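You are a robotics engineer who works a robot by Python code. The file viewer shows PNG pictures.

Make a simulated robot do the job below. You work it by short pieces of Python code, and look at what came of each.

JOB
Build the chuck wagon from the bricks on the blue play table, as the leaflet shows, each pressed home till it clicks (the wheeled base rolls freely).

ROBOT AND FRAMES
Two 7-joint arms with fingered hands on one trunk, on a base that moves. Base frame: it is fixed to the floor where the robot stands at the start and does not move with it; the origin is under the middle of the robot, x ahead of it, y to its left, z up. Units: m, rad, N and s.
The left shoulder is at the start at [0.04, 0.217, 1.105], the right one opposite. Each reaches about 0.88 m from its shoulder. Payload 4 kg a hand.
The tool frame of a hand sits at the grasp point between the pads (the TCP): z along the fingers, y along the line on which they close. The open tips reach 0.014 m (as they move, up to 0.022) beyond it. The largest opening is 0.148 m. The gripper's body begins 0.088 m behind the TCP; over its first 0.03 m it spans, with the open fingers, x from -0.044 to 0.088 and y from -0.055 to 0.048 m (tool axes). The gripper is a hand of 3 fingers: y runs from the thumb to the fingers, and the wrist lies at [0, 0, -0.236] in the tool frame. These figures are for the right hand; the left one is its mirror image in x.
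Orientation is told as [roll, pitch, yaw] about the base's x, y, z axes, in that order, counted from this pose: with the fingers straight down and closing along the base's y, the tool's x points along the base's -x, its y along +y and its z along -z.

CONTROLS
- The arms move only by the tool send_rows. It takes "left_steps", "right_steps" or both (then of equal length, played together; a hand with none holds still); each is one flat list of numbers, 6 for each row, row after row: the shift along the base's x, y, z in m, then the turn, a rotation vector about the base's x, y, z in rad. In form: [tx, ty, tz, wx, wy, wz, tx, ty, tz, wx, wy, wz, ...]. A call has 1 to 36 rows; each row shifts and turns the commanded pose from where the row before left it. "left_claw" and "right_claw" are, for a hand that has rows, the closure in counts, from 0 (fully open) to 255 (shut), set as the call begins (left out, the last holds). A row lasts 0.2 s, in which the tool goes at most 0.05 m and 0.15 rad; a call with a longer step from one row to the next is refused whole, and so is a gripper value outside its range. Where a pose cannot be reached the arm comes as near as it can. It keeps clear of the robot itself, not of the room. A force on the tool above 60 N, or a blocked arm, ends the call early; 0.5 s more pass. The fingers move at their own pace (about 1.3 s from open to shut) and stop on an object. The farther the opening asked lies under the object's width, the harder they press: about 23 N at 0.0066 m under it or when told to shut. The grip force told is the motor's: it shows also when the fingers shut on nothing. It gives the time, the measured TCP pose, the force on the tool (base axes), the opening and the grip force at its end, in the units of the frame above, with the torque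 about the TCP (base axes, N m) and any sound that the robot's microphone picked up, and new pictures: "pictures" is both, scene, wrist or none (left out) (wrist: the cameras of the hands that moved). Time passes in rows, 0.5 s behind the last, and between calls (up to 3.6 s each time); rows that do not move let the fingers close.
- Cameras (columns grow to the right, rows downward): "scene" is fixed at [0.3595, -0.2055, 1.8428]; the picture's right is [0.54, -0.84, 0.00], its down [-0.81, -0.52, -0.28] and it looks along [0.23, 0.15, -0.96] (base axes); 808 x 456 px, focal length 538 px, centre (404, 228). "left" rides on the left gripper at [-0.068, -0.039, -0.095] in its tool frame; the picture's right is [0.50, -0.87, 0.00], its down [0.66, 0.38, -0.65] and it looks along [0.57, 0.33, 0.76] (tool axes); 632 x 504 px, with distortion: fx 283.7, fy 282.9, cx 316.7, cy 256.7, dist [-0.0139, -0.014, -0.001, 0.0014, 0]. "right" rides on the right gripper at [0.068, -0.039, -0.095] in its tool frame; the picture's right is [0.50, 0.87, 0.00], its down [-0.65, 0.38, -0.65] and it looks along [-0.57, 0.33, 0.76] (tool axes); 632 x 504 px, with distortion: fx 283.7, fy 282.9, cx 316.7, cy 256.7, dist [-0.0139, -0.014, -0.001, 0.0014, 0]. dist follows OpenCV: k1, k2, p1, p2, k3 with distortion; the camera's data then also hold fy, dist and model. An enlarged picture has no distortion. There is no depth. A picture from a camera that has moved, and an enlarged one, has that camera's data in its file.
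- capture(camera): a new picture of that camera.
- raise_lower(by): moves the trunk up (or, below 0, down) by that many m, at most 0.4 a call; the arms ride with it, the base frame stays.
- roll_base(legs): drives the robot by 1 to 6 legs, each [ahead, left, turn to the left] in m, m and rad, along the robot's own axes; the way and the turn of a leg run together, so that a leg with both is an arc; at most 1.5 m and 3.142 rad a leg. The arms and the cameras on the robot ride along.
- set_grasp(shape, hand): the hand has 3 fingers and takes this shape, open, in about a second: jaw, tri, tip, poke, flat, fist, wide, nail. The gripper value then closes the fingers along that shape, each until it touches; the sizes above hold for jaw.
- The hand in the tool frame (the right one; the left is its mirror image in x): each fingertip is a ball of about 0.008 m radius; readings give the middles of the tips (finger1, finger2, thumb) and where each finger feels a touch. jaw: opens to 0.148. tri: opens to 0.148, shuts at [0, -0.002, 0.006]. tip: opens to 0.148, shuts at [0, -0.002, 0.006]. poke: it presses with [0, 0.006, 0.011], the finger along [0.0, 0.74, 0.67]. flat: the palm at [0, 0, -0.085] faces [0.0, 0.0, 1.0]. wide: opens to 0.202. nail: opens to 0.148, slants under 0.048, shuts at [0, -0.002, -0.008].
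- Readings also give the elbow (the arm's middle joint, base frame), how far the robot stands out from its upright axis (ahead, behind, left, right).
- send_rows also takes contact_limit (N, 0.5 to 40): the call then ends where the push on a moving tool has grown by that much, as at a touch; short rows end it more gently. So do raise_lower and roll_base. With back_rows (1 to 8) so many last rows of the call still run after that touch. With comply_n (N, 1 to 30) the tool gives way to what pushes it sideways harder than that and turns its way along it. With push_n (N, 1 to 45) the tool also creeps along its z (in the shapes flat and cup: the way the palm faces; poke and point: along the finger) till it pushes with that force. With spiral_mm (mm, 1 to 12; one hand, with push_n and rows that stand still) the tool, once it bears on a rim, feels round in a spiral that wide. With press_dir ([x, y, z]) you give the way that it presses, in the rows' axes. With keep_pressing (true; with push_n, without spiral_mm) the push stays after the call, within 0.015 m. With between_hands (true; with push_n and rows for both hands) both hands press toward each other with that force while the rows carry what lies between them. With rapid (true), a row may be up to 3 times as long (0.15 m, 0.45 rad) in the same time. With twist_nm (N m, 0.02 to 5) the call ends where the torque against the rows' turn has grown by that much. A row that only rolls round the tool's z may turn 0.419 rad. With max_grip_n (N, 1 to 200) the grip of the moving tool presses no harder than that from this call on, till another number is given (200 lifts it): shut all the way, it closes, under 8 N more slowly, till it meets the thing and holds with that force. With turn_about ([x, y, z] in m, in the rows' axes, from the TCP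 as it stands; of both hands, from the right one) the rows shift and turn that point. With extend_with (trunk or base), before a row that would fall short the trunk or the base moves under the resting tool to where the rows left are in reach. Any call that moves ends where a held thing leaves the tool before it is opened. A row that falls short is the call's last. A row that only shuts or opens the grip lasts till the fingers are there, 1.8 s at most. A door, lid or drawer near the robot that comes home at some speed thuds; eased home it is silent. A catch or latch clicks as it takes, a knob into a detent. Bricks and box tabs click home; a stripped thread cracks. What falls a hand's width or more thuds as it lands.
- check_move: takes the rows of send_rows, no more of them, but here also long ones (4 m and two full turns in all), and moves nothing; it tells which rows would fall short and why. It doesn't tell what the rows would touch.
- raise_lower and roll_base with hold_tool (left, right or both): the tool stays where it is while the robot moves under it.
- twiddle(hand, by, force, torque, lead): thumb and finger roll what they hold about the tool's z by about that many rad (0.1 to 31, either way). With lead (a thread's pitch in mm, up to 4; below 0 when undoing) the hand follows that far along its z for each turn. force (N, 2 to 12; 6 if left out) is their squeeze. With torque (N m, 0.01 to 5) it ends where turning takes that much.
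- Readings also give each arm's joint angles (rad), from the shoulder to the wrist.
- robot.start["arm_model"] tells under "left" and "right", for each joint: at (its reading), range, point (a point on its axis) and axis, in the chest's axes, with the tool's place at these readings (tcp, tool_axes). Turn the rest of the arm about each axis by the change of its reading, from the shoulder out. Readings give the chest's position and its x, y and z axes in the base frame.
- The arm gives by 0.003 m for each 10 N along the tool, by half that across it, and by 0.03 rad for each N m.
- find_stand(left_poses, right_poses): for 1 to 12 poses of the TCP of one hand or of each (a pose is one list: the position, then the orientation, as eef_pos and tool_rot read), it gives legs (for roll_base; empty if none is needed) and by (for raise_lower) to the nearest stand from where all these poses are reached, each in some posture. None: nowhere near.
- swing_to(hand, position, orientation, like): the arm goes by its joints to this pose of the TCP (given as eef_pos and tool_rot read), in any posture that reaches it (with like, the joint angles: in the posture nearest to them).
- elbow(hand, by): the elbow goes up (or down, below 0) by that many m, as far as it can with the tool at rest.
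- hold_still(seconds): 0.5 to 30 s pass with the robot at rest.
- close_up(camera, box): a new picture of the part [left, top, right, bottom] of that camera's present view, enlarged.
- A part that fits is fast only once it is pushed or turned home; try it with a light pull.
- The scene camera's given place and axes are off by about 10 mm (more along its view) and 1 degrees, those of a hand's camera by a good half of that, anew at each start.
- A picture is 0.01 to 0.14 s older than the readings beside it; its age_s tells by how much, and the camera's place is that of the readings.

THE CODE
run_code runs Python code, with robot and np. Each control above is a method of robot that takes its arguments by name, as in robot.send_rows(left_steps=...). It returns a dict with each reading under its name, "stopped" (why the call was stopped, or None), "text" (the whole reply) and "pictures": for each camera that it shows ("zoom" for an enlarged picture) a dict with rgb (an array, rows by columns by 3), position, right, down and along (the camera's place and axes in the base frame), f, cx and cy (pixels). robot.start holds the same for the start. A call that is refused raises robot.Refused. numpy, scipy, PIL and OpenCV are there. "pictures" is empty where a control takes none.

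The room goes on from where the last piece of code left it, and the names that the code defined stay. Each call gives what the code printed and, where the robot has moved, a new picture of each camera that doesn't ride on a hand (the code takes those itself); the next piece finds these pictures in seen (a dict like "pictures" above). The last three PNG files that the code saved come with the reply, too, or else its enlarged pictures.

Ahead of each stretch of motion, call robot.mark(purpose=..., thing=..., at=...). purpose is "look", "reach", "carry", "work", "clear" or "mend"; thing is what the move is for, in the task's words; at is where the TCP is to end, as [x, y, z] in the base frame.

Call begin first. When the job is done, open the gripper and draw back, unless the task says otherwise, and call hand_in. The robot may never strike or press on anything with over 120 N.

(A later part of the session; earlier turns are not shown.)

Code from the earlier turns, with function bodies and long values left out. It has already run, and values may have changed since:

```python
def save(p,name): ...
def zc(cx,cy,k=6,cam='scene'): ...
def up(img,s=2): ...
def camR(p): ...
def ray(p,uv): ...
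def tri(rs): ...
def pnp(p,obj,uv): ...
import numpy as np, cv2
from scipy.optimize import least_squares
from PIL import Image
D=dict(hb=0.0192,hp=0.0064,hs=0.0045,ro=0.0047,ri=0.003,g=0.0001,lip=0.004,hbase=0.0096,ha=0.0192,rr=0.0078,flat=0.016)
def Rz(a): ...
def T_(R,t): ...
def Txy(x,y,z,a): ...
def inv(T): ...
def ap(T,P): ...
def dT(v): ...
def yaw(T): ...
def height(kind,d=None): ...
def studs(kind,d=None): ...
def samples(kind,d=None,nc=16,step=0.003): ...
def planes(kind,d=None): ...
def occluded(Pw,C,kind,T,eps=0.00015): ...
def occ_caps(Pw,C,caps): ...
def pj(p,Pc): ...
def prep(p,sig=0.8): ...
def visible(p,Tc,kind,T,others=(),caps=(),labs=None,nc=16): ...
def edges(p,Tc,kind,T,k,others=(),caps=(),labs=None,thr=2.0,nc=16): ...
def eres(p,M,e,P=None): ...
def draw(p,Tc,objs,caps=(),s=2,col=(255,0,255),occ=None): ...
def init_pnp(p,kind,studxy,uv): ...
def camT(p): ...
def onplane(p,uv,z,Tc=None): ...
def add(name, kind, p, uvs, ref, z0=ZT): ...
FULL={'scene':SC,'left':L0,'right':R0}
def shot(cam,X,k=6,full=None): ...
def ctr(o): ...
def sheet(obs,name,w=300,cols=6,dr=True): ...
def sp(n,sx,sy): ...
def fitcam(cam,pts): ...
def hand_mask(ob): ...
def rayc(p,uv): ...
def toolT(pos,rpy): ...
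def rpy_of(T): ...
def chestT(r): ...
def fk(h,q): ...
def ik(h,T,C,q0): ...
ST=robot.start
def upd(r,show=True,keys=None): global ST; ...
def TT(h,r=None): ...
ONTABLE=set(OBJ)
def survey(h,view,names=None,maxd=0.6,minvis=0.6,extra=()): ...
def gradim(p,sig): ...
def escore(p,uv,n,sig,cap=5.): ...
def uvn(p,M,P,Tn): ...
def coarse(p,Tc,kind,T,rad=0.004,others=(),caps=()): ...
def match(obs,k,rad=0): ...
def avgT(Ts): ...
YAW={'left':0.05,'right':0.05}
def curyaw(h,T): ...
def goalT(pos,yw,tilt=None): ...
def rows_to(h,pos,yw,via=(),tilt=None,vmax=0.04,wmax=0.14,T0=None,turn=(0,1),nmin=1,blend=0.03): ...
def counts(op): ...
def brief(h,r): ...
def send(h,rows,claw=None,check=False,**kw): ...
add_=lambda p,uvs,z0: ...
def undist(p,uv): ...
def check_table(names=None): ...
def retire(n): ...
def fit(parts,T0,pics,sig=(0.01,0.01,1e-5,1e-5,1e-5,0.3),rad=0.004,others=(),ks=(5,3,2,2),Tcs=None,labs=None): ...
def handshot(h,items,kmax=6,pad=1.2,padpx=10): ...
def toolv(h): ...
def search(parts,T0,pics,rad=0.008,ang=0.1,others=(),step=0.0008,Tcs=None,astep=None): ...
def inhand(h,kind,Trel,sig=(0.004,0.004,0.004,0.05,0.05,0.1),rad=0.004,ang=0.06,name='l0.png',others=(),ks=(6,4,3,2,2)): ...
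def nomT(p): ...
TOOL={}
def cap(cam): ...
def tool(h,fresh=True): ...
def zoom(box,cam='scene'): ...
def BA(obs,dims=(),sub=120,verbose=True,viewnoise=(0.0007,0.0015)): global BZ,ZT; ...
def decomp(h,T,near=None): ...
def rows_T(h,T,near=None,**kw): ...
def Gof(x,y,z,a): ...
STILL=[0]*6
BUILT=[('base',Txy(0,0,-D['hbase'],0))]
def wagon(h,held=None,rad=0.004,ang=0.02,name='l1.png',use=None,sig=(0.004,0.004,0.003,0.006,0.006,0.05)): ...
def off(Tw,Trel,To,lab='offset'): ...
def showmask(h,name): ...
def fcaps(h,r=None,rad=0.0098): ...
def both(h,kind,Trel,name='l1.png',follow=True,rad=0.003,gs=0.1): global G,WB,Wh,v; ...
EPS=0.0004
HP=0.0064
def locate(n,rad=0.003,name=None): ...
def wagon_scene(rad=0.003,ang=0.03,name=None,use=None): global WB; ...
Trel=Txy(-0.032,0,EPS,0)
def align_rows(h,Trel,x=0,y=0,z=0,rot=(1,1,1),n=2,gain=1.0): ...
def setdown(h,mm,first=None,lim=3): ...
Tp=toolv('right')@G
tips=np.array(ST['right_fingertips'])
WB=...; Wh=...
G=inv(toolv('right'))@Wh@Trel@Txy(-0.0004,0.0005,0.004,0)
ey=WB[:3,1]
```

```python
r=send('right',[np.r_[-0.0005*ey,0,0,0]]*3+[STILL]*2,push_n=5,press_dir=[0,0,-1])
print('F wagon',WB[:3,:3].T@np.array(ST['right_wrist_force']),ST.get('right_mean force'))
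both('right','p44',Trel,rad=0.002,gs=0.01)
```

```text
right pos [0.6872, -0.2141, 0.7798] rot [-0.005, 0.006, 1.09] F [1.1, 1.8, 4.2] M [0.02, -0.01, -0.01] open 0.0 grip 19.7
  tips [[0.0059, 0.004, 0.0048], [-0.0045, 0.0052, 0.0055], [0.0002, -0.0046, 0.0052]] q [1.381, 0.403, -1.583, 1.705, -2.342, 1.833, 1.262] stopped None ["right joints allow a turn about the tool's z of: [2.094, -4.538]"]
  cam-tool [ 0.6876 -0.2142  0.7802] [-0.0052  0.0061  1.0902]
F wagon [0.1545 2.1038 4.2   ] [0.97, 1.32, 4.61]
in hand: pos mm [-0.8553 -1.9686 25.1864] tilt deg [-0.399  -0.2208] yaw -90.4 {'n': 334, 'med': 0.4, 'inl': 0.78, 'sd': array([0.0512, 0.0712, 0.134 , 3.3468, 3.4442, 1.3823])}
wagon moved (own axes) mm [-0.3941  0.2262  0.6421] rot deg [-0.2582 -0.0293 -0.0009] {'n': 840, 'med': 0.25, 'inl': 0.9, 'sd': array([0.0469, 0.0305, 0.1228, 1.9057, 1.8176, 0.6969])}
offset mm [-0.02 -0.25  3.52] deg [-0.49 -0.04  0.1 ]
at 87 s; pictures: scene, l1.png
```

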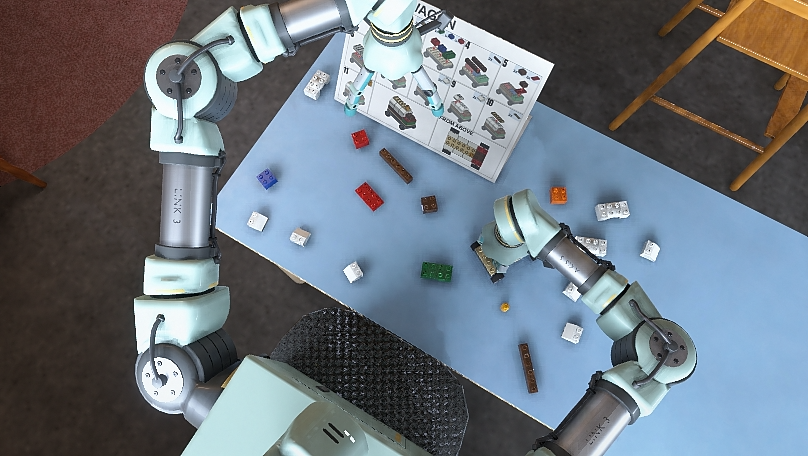

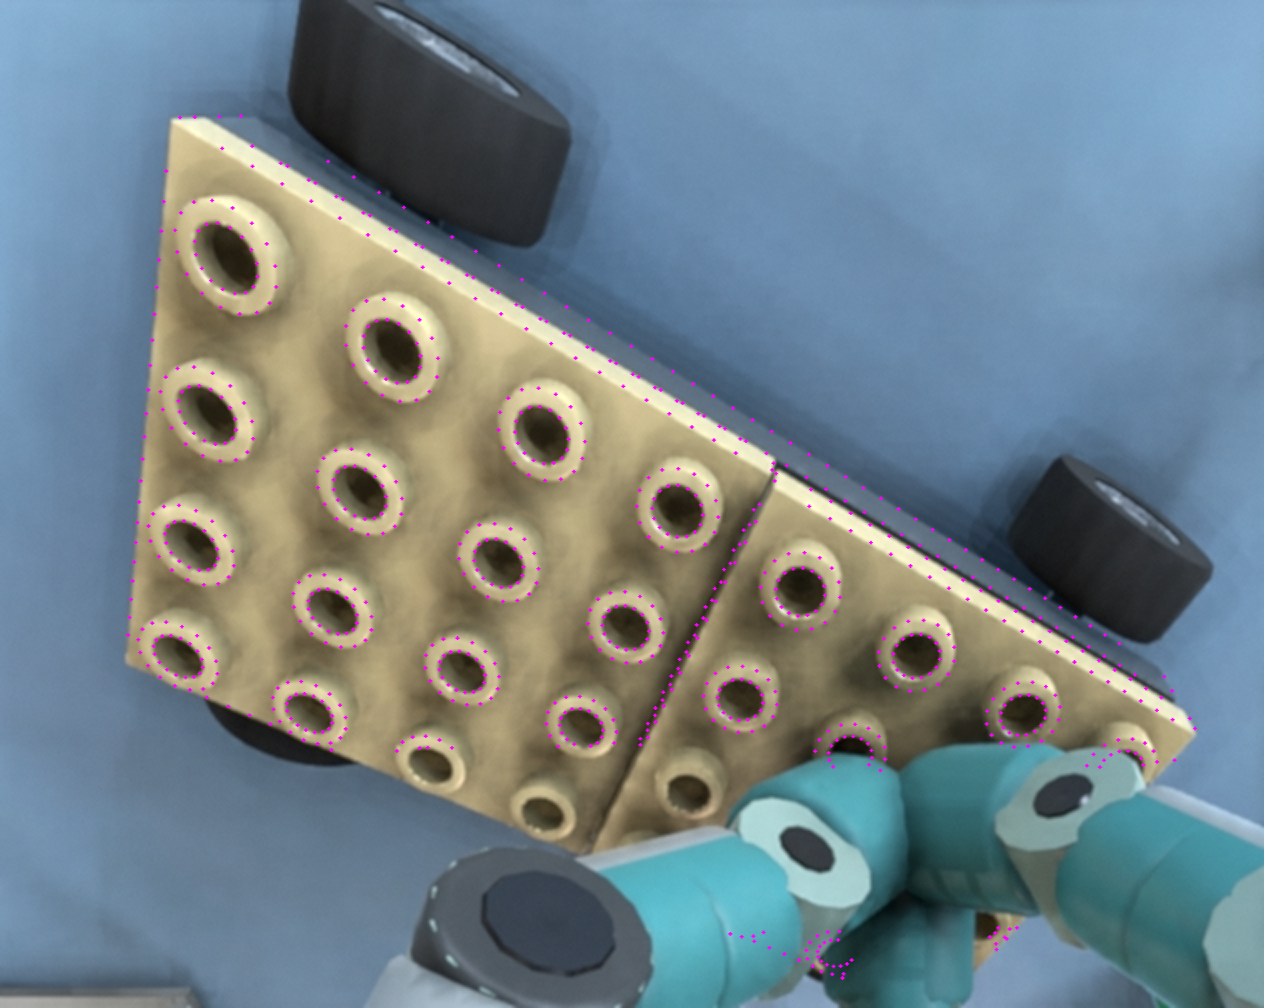

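```python
robot.mark(purpose='work',thing='press the second tan plate home',at=[0.6875,-0.214,0.776])
r=send('right',[STILL]*9,push_n=43,press_dir=[0,0,-1])
both('right','p44',Trel,rad=0.003,gs=0.01)
```

```text
right pos [0.6886, -0.214, 0.7767] rot [-0.008, 0.0, 1.087] F [-3.1, -5.9, 42.0] M [-0.11, 0.08, -0.04] open 0.0 grip 19.8
  tips [[0.0058, 0.003, 0.0035], [-0.0034, 0.0037, 0.006], [0.0002, -0.0046, 0.0052]] q [1.37, 0.4, -1.583, 1.684, -2.347, 1.82, 1.255] stopped None ['right_touch: [[0.0025, 0.0019, 0.0088], -, -]', "right joints allow a turn about the tool's z of: [2.094, -4.538]"]
  cam-tool [ 0.6891 -0.2142  0.7768] [-0.0097  0.0013  1.0887]
in hand: pos mm [-0.5565 -3.1784 23.9678] tilt deg [-0.3898  1.0399] yaw -90.8 {'n': 325, 'med': 0.6, 'inl': 0.74, 'sd': array([0.0841, 0.1128, 0.1877, 4.2399, 5.0751, 2.26  ])}
wagon moved (own axes) mm [ 0.2387  0.3611 -0.3235] rot deg [-0.2765  0.0113  0.0625] {'n': 835, 'med': 0.26, 'inl': 0.89, 'sd': array([0.0483, 0.0307, 0.1221, 1.901 , 1.79  , 0.7228])}
offset mm [-0.26 -0.08  1.68] deg [-0.2  -1.6   0.33]
at 89 s; pictures: scene, l1.png
```

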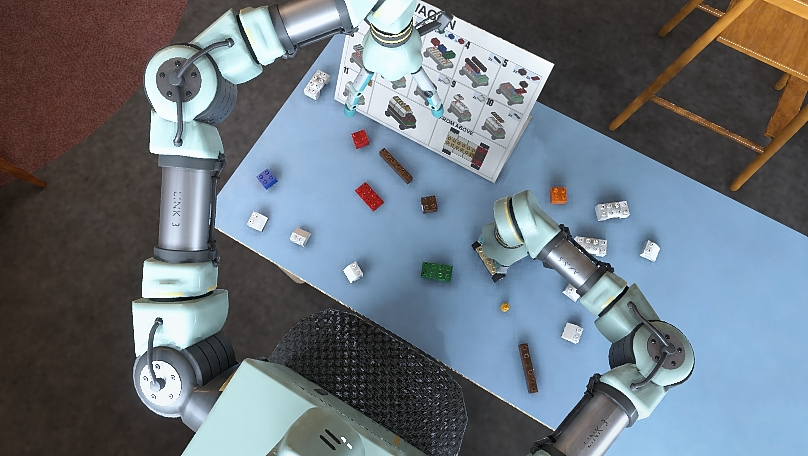

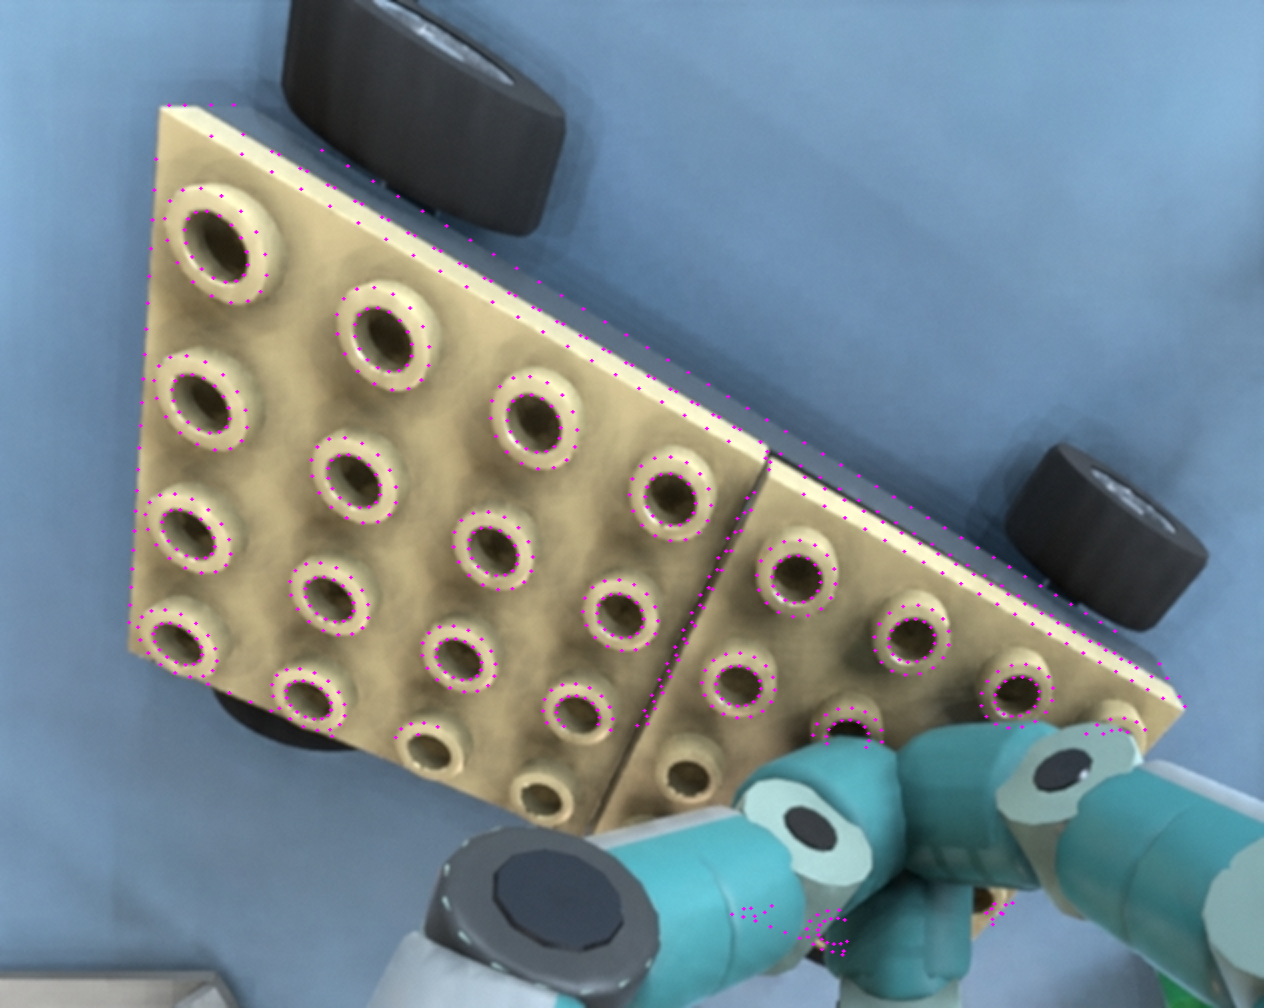

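```python
r=send('right',[STILL]*3,push_n=2,press_dir=[0,0,-1])
ex=WB[:3,0];ez=np.array([0,0,1.])
r=send('right',[np.r_[0.003*ez,0,0,0],np.r_[0.003*ez+0.005*ex,0,0,0],np.r_[0.007*ex,0,0,0],np.r_[0.003*ex-0.002*ez,0,0,0]])
r=send('right',[STILL]*11,push_n=38,press_dir=[0,0,-1])
G=inv(toolv('right'))@WB@Trel
both('right','p44',Trel,rad=0.003,gs=0.02,follow=False)
```

```text
right pos [0.6883, -0.214, 0.7769] rot [-0.006, 0.008, 1.089] F [0.4, 0.9, 2.5] M [0.03, 0.01, 0.03] open 0.0 grip 19.4
  tips [[0.0066, 0.0039, 0.0046], [-0.0034, 0.0052, 0.0055], [0.0002, -0.0046, 0.0052]] q [1.379, 0.401, -1.587, 1.7, -2.342, 1.829, 1.262] stopped None ["right joints allow a turn about the tool's z of: [2.094, -4.538]"]
  cam-tool [ 0.688  -0.214   0.7772] [-0.0067  0.0079  1.0894]
right pos [0.7001, -0.2204, 0.7807] rot [-0.004, 0.008, 1.089] F [-0.2, -0.8, 0.5] M [-0.02, -0.01, 0.03] open 0.0 grip 20.0
  tips [[0.0066, 0.0039, 0.0046], [-0.0034, 0.0052, 0.0055], [0.0002, -0.0046, 0.0052]] q [1.389, 0.41, -1.585, 1.662, -2.325, 1.822, 1.215] stopped None ["right joints allow a turn about the tool's z of: [2.094, -4.363]"]
  cam-tool [ 0.7001 -0.2207  0.7805] [-0.0039  0.0082  1.0904]
right pos [0.7012, -0.2218, 0.7754] rot [-0.004, 0.001, 1.088] F [-2.4, -6.5, 36.9] M [0.0, 0.12, -0.01] open 0.0 grip 20.3
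  tips [[0.0056, 0.0036, 0.004], [-0.0045, 0.0043, 0.0045], [0.0004, -0.0047, 0.0064]] q [1.374, 0.407, -1.585, 1.637, -2.328, 1.805, 1.208] stopped None ['right_touch: [[0.0014, 0.0035, 0.0093], -, -]', "right joints allow a turn about the tool's z of: [2.094, -4.363]", 'heard: click']
  cam-tool [ 0.7014 -0.2219  0.7756] [-0.0049  0.0011  1.0877]
in hand: pos mm [-1.7439 10.8491 23.5307] tilt deg [-0.1558 -0.6607] yaw -90.5 {'n': 281, 'med': 0.54, 'inl': 0.78, 'sd': array([0.0775, 0.1581, 0.2138, 3.4956, 4.5758, 1.4584])}
wagon moved (own axes) mm [0.0715 0.0856 0.3856] rot deg [-0.2606 -0.0176 -0.0654] {'n': 695, 'med': 0.22, 'inl': 0.91, 'sd': array([0.0475, 0.0349, 0.1405, 2.2934, 2.0028, 0.8165])}
offset mm [-0.   -0.07  0.41] deg [0.05 0.4  0.05]
at 94 s; pictures: scene, l1.png
```

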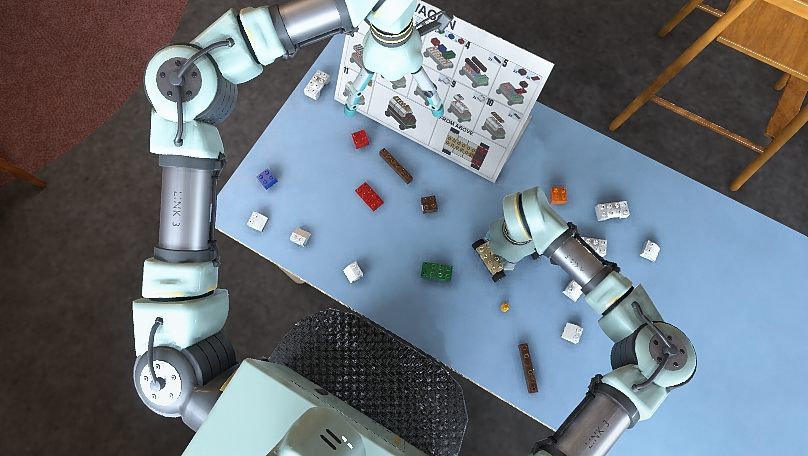

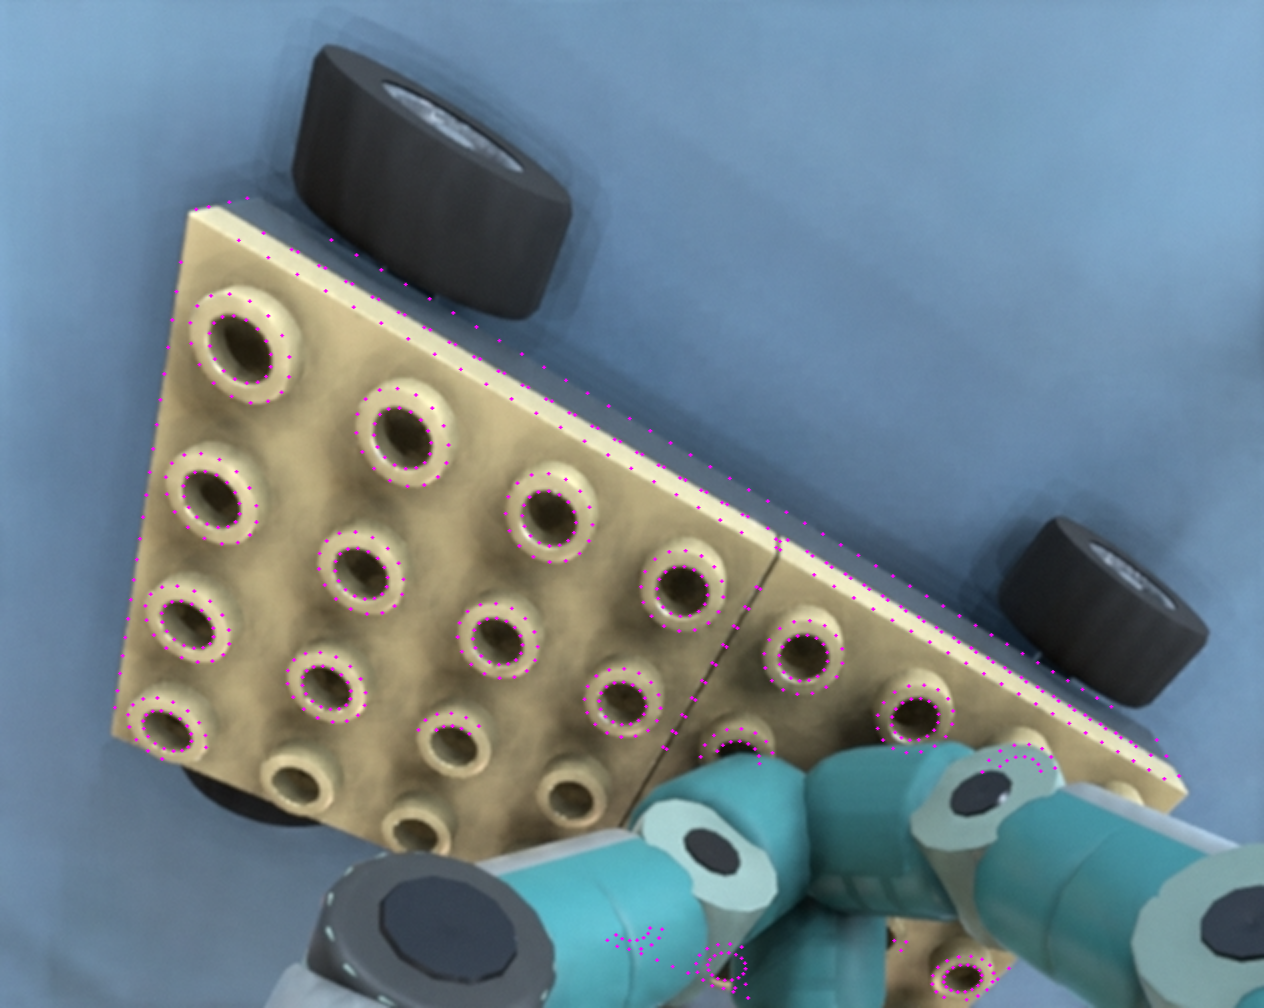

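```python
BUILT.append(('p44',Trel));ONTABLE.discard('pB')
def brief(h,r):
    ex=[l for l in r['text'].split('\n') if l.startswith('heard') or (l.startswith(h) and 'touch' in l) or not l.startswith(('left','right','trunk','robot x','stands','chest','t:','stopped'))]
    print(h,'t',r['t'],'pos',r[h+'_eef_pos'],'rot',r[h+'_tool_rot'],'F',r[h+'_wrist_force'],'M',r[h+'_ft_torque'],'open',r[h+'_opening'],'grip',r[h+'_gripper_force'])
    print('  tips',(np.array(r[h+'_fingertips'])*1000).round(1).tolist(),'q',r[h+'_joint angles'],'STOP '+r['stopped'][:90] if r['stopped'] else '',ex)
def send(h,rows,claw=None,check=False,**kw):
    rows=np.array(rows,float).reshape(-1,6);a={h+'_steps':[float(x) for x in rows.ravel()]}
    if check:
        c=robot.check_move(**a);ok='every row is in reach' in c['text']
        if not ok: print('check:',c['text'])
        return ok
    if claw is not None: a[h+'_claw']=int(claw)
    r=upd(robot.send_rows(**a,**kw),False);YAW[h]+=rows[:,5].sum();brief(h,r);cap(h);curyaw(h,TOOL[h]);return r
def mark(purpose,thing,T): robot.mark(purpose=purpose,thing=thing,at=[float(x) for x in (T[:3,3] if np.ndim(T)==2 else T)])
def up_(z): return np.array([0,0,z])
Tp=locate('green')
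Gd=Gof(0.4,13,20,-90)
Tg=Tp@Txy(0,0,0.028,0)@inv(Gd);print(decomp('right',Tg))
T0=toolv('right');mark('clear','second tan plate',T0[:3,3]+up_(0.02))
r=send('right',[[0,0,0.006,0,0,0],[0,0,0.008,0,0,0],[0,0,0.01,0,0,0]])
T0=toolv('right');mark('reach','green 2x4 brick',Tp@inv(Gd))
rows=rows_T('right',Tg,via=[T0[:3,3]+[-0.01,0.01,0.008],Tg[:3,3]+[0.01,-0.01,0.025]])
assert send('right',rows,check=True)
r=send('right',rows,claw=counts(0.056))
G=inhand('right','b24',inv(toolv('right'))@Tp)
```

```text
green scene: moved [-0.  0. -0.] yaw -65.3 score 0.66 0.29 0.96
(array([ 0.6024, -0.1401,  0.7668]), np.float64(0.4304884127248195), array([-0.,  0., -0.]))
right t 95.1 pos [0.6996, -0.2208, 0.7816] rot [-0.005, 0.01, 1.092] F [-0.8, 0.3, 0.0] M [-0.01, 0.0, -0.03] open 0.0 grip 20.2
  tips [[5.7, 3.9, 4.5], [-4.1, 4.9, 5.8], [0.4, -4.7, 6.4]] q [1.391, 0.408, -1.587, 1.662, -2.323, 1.822, 1.218]  []
right t 96.9 pos [0.6025, -0.1408, 0.7666] rot [0.005, 0.0, 0.43] F [0.5, 0.5, -0.4] M [0.0, 0.04, -0.02] open 0.0552 grip 0.1
  tips [[31.0, 18.0, 5.6], [-30.9, 17.8, 5.8], [-0.2, -35.7, 5.4]] q [1.237, 0.246, -1.503, 1.876, -2.56, 2.019, 2.126]  []
in hand: pos mm [-0.0612 12.5286 46.545 ] tilt deg [-0.1349  0.1972] yaw -90.06 {'n': 471, 'med': 0.32, 'inl': 0.86, 'sd': array([0.0527, 0.081 , 0.0914, 1.8004, 2.1547, 1.0906])}
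at 97 s; pictures: scene, l0.png
```

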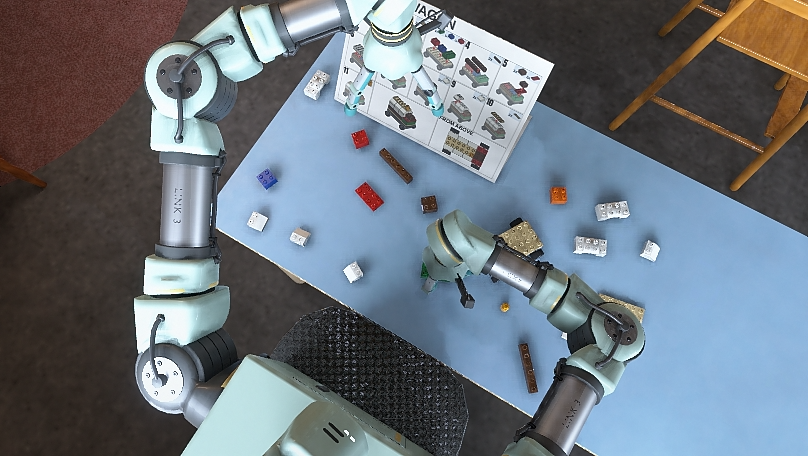

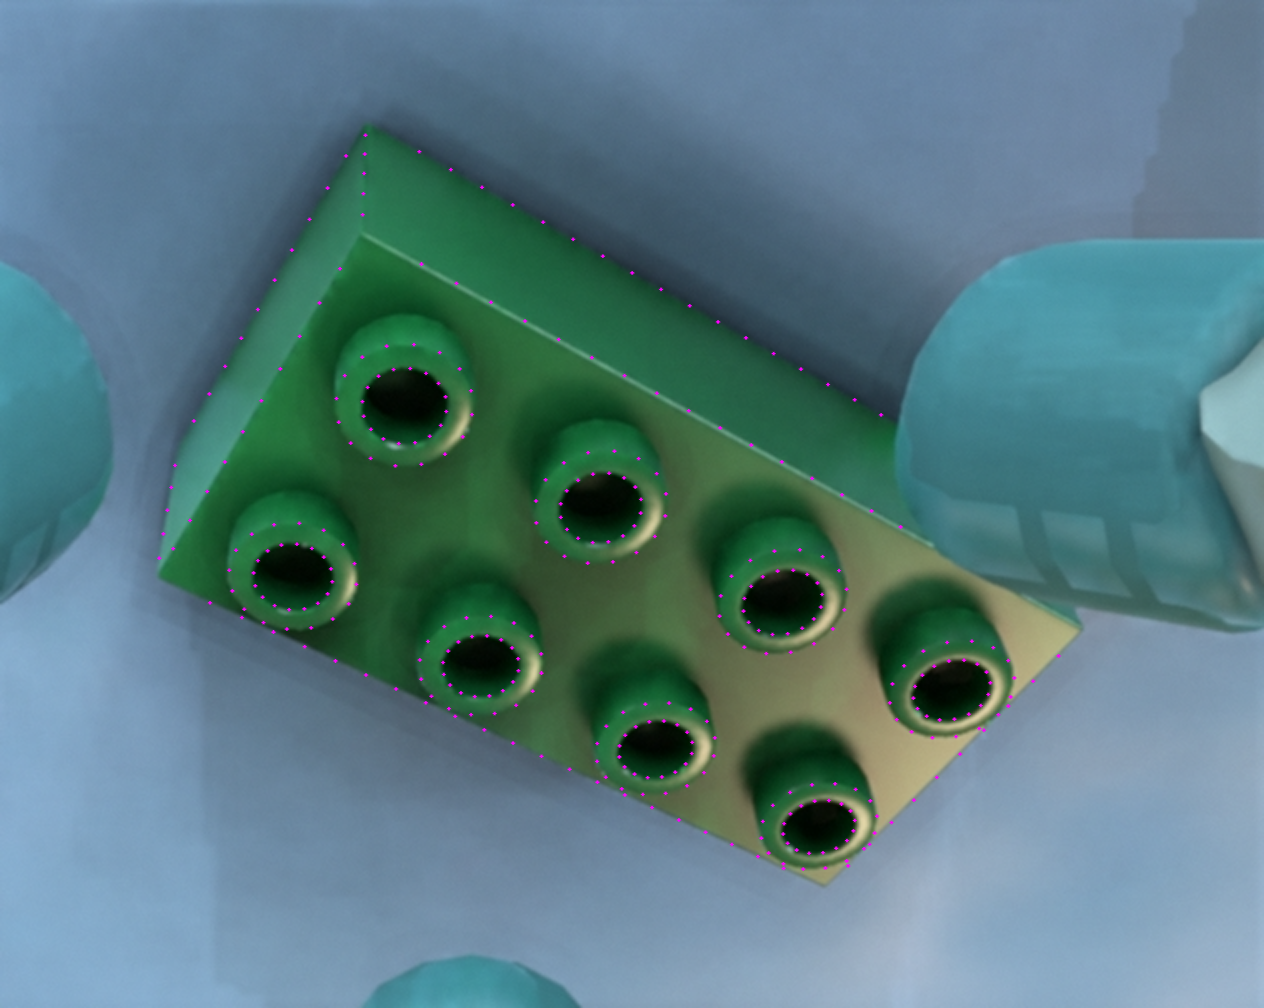

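```python
Tp=toolv('right')@G;Tp=Txy(*Tp[:3,3],yaw(Tp))
r=send('right',rows_T('right',Tp@inv(Gd),vmax=0.012))
G=inhand('right','b24',inv(toolv('right'))@Tp,name=None)
assert np.linalg.norm(G[:3,3]-Gd[:3,3])<0.003
r=send('right',[STILL],claw=255,max_grip_n=18)
G=inhand('right','b24',G,rad=0.006)
```

```text
right t 98.0 pos [0.6032, -0.14, 0.74] rot [-0.004, 0.001, 0.429] F [-0.7, 0.0, 0.5] M [0.03, 0.01, -0.01] open 0.0553 grip 0.1
  tips [[31.0, 18.0, 5.6], [-30.9, 17.8, 5.8], [-0.2, -35.7, 5.4]] q [1.213, 0.239, -1.553, 1.838, -2.567, 1.953, 2.145]  []
in hand: pos mm [ 1.1364 12.4957 20.5856] tilt deg [-0.1413 -0.2866] yaw -90.0 {'n': 473, 'med': 0.4, 'inl': 0.88, 'sd': array([0.049 , 0.0811, 0.0764, 1.6517, 1.9902, 1.1843])}
right t 99.8 pos [0.6033, -0.1401, 0.74] rot [-0.004, 0.001, 0.429] F [-0.7, 0.9, -0.9] M [-0.02, -0.02, 0.0] open 0.0333 grip 17.7
  tips [[20.8, 12.0, 5.1], [-20.6, 10.9, 5.1], [0.1, -19.5, 5.7]] q [1.213, 0.239, -1.553, 1.838, -2.569, 1.953, 2.145]  ['right_touch: [[0.0164, 0.0121, 0.0047], [-0.0164, 0.011, 0.0054], [0.0003, -0.0151, 0.0049]]']
in hand: pos mm [ 1.1912 15.5273 19.0328] tilt deg [-0.4375  0.281 ] yaw -89.86 {'n': 441, 'med': 0.45, 'inl': 0.84, 'sd': array([0.0626, 0.1216, 0.1048, 2.0327, 2.2884, 1.3821])}
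at 100 s; pictures: scene, l0.png
```

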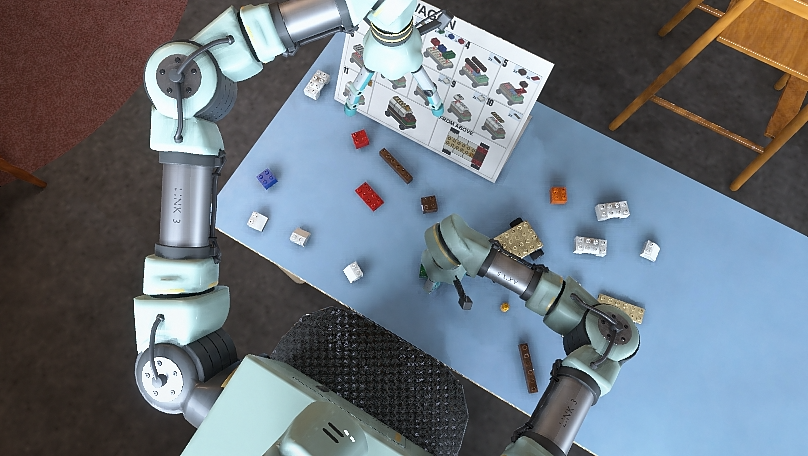

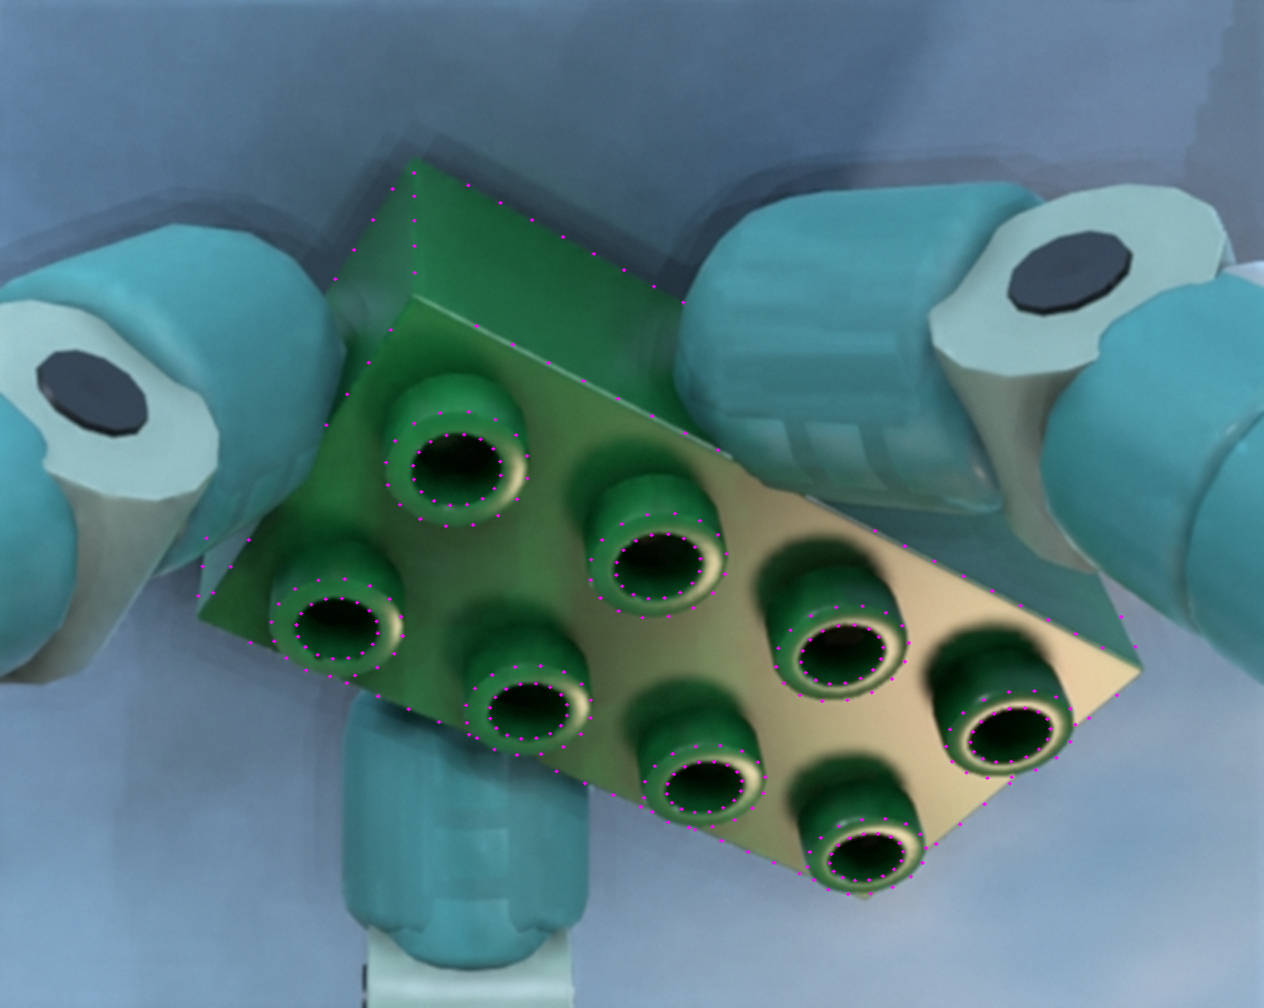

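```python
Trel=Txy(0.048,0,HP+EPS,-np.pi/2)
def carry(h,Trel,hover=0.011,clear=0.02,dx=0,dy=0,near=None,thing='',vmax=0.04,turn=(0.1,0.9),extra=()):
    Tg=WB@Txy(dx,dy,hover,0)@Trel@inv(G);T0=toolv(h)
    top=WB[2,3]+max(T[2,3]+height(k) for k,T in BUILT)+D['hs']
    zc_=max(top+clear+G[2,3],Tg[2,3]+0.004)
    u=Tg[:3,3]-T0[:3,3];u[2]=0;u/=np.linalg.norm(u)
    via=[np.r_[T0[:2,3]+0.008*u[:2],zc_]]+list(extra)+[np.r_[Tg[:2,3]-0.003*u[:2],zc_]]
    rows=rows_T(h,Tg,near=near,via=via,vmax=vmax,turn=turn,blend=0.025)
    print('goal',decomp(h,Tg,near),len(rows))
    assert send(h,rows,check=True)
    mark('carry',thing,WB@Trel@inv(G));return send(h,rows)
r=carry('right',Trel,thing='green 2x4 brick',clear=0.012)
both('right','b24',Trel,follow=False,gs=0.03)
```

```text
goal (array([ 0.7577, -0.2663,  0.788 ]), np.float64(-0.4727972045831661), array([ 0.0009, -0.009 ,  0.    ])) 10
right t 102.4 pos [0.7585, -0.2672, 0.7874] rot [0.002, -0.011, -0.468] F [0.1, -0.3, -0.1] M [-0.01, 0.0, 0.04] open 0.0332 grip 18.2
  tips [[20.8, 12.0, 5.1], [-21.4, 11.8, 5.9], [-0.2, -19.4, 4.2]] q [1.271, 0.438, -1.326, 1.468, -2.539, 2.018, 2.402]  ['right_touch: [[0.0161, 0.0118, 0.0054], [-0.0162, 0.0117, 0.0049], [-0.0001, -0.0156, 0.004]]']
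in hand: pos mm [ 1.1143 16.082  19.1985] tilt deg [-0.4962  0.9298] yaw -89.77 {'n': 449, 'med': 0.26, 'inl': 0.85, 'sd': array([0.1032, 0.0528, 0.0881, 1.703 , 1.8952, 1.1764])}
wagon moved (own axes) mm [-3.2556 -0.0063 -0.594 ] rot deg [-0.0069  0.4196  0.0967] {'n': 1238, 'med': 0.31, 'inl': 0.9, 'sd': array([0.0171, 0.0335, 0.065 , 1.3573, 1.526 , 0.518 ])}
offset mm [ 0.07  4.57 11.53] deg [ 0.49 -0.81  0.17]
at 102 s; pictures: scene, l1.png
```

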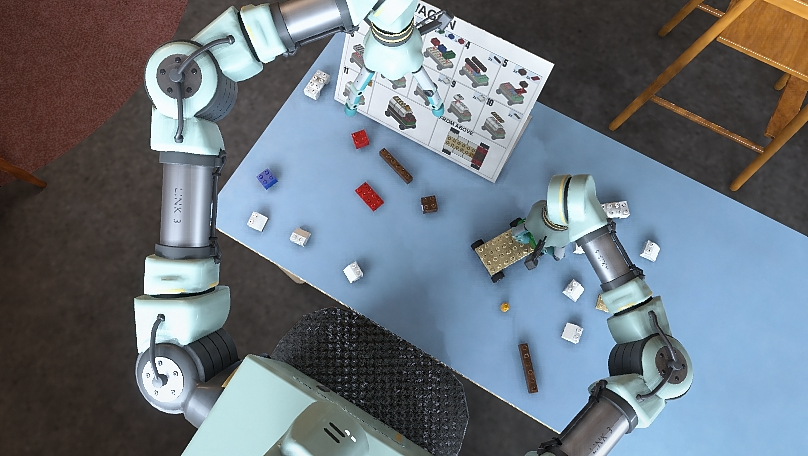

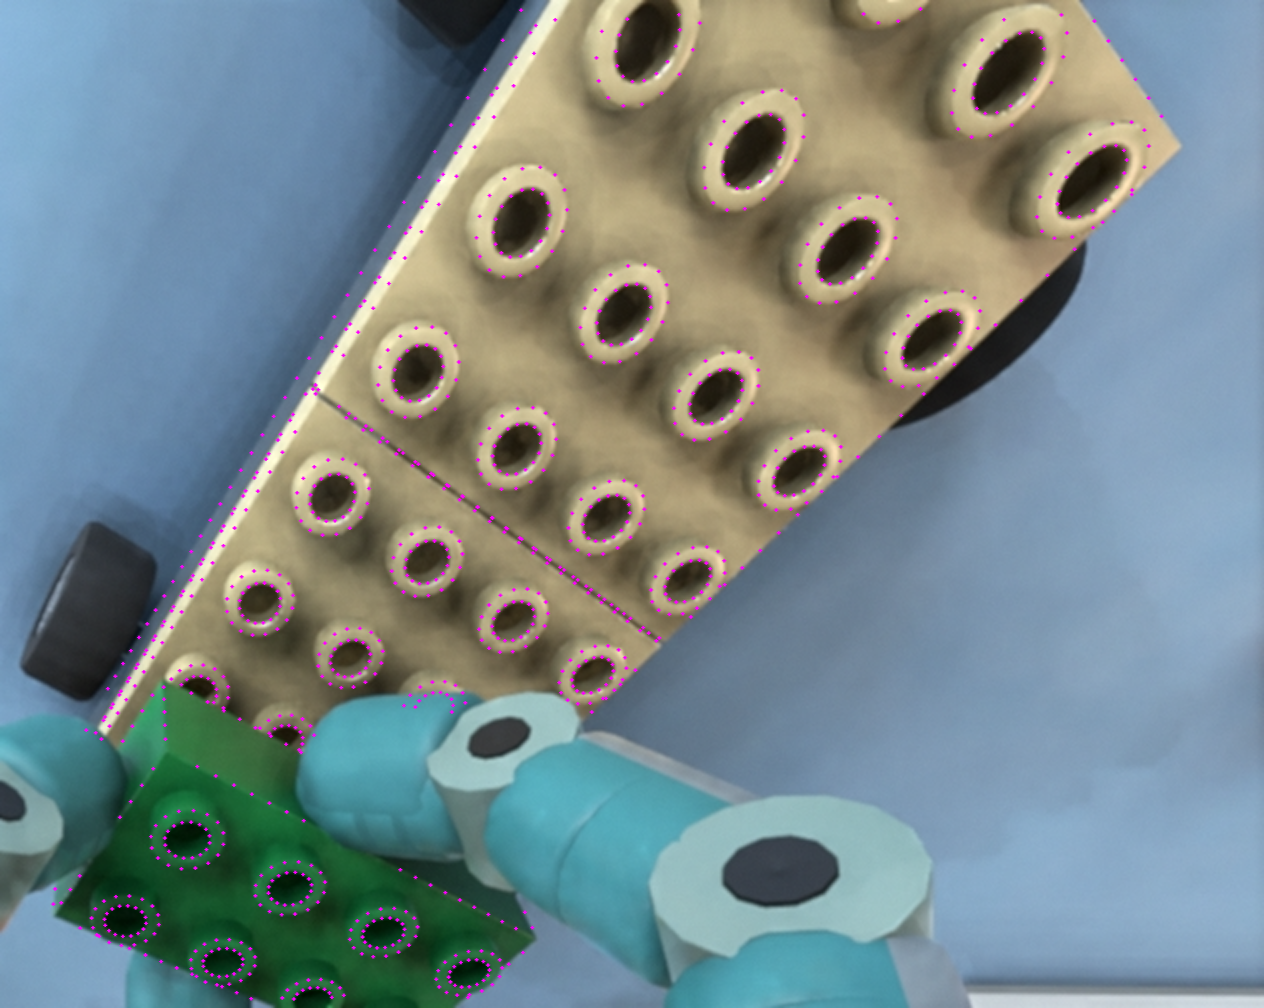

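```python
h='right';f=FULL[h];Tc=camT(f);caps=fcaps(h);oth=[('b24',toolv(h)@G)]
pics=[]
for X in ([-0.04,-0.016],[-0.04,0.016],[-0.008,-0.016],[-0.008,0.016],[0.02,-0.016]):
    p=shot(h,ap(Wh,[X[0],X[1],HP]),4.5);p['caps']=caps;pics.append(p);print(p['f'],p['cx'],p['cy'])
al=[(k,Wh@T) for k,T in BUILT]
def collect(pics,al,oth,k=4):
    E=[]
    for p in pics:
        for i,(kd,Tw) in enumerate(al):
            e=edges(p,camT(p),kd,Tw,k,oth+al[:i]+al[i+1:],p['caps'],labs=[0,1],nc=24)
            if e is not None and len(e['idx'])>5: E.append((p,Tw,e))
    return E
E=collect(pics,al,oth,6)
def resi(x,E,mask):
    x=x*mask;out=[]
    for p,Tw,e in E:
        P=e['P'].copy();kd=e['kind'];S=studs(kd);c=S[np.linalg.norm(P[:,None,:2]-S[None],axis=2).argmin(1)];u=P[:,:2]-c;u/=np.linalg.norm(u,axis=1)[:,None]
        P[:,:2]+=u*np.where(e['L']==0,x[10],x[11])[:,None]*1e-3
        Pc=ap(inv(camT(p))@Wh@dT(x[:6]*1e-3)@inv(Wh)@Tw,P);n=Pc[:,:2]/Pc[:,2:];n=n*(1+x[6]*1e-3+x[9]*1e-3*(n**2).sum(1)[:,None])+x[7:9]*1e-3
        out.append(((n*p['f']+[p['cx'],p['cy']]-e['uv'])*e['n']).sum(1)*e['w'])
    return np.concatenate(out+[x*1e-3])
for m in ([1]*6+[0,0,0,0,1,1],[1]*6+[1,0,0,0,1,1],[1]*6+[1,1,1,0,1,1],[1]*12):
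    s=least_squares(resi,np.zeros(12),args=(E,np.array(m)),loss='soft_l1',f_scale=0.5);print(s.x.round(2),round(s.cost,1),np.median(np.abs(s.fun)).round(3))
Image.fromarray(draw(pics[1],camT(pics[1]),al,caps,occ=oth)).save('l0.png')
```

```text
1115.7 -386.2 1077.9
1018.1 -573.1 1010.8
1215.9 -133.0 969.0
1220.1 -384.4 780.6
1259.8 59.9 710.9
[ 0.05 -0.    0.12 -0.27 -0.97  0.28 -1.04 -0.5  -0.   -0.    0.01  0.05] 354.4 0.386
[-0.07 -0.02  0.2   0.84 -1.14  0.38 -1.97 -4.06 -1.51  0.    0.01  0.05] 353.2 0.392
[ 0.04 -0.24  0.11 -1.34  0.54  0.08 -0.82  1.85  0.67  0.    0.01  0.05] 352.1 0.38
[ -28.01  -15.71  111.21  334.9  -600.92    0.42 -936.38    9.55 -381.69    0.      0.      0.05] 344.4 0.362
at 102 s; pictures: l0.png
```

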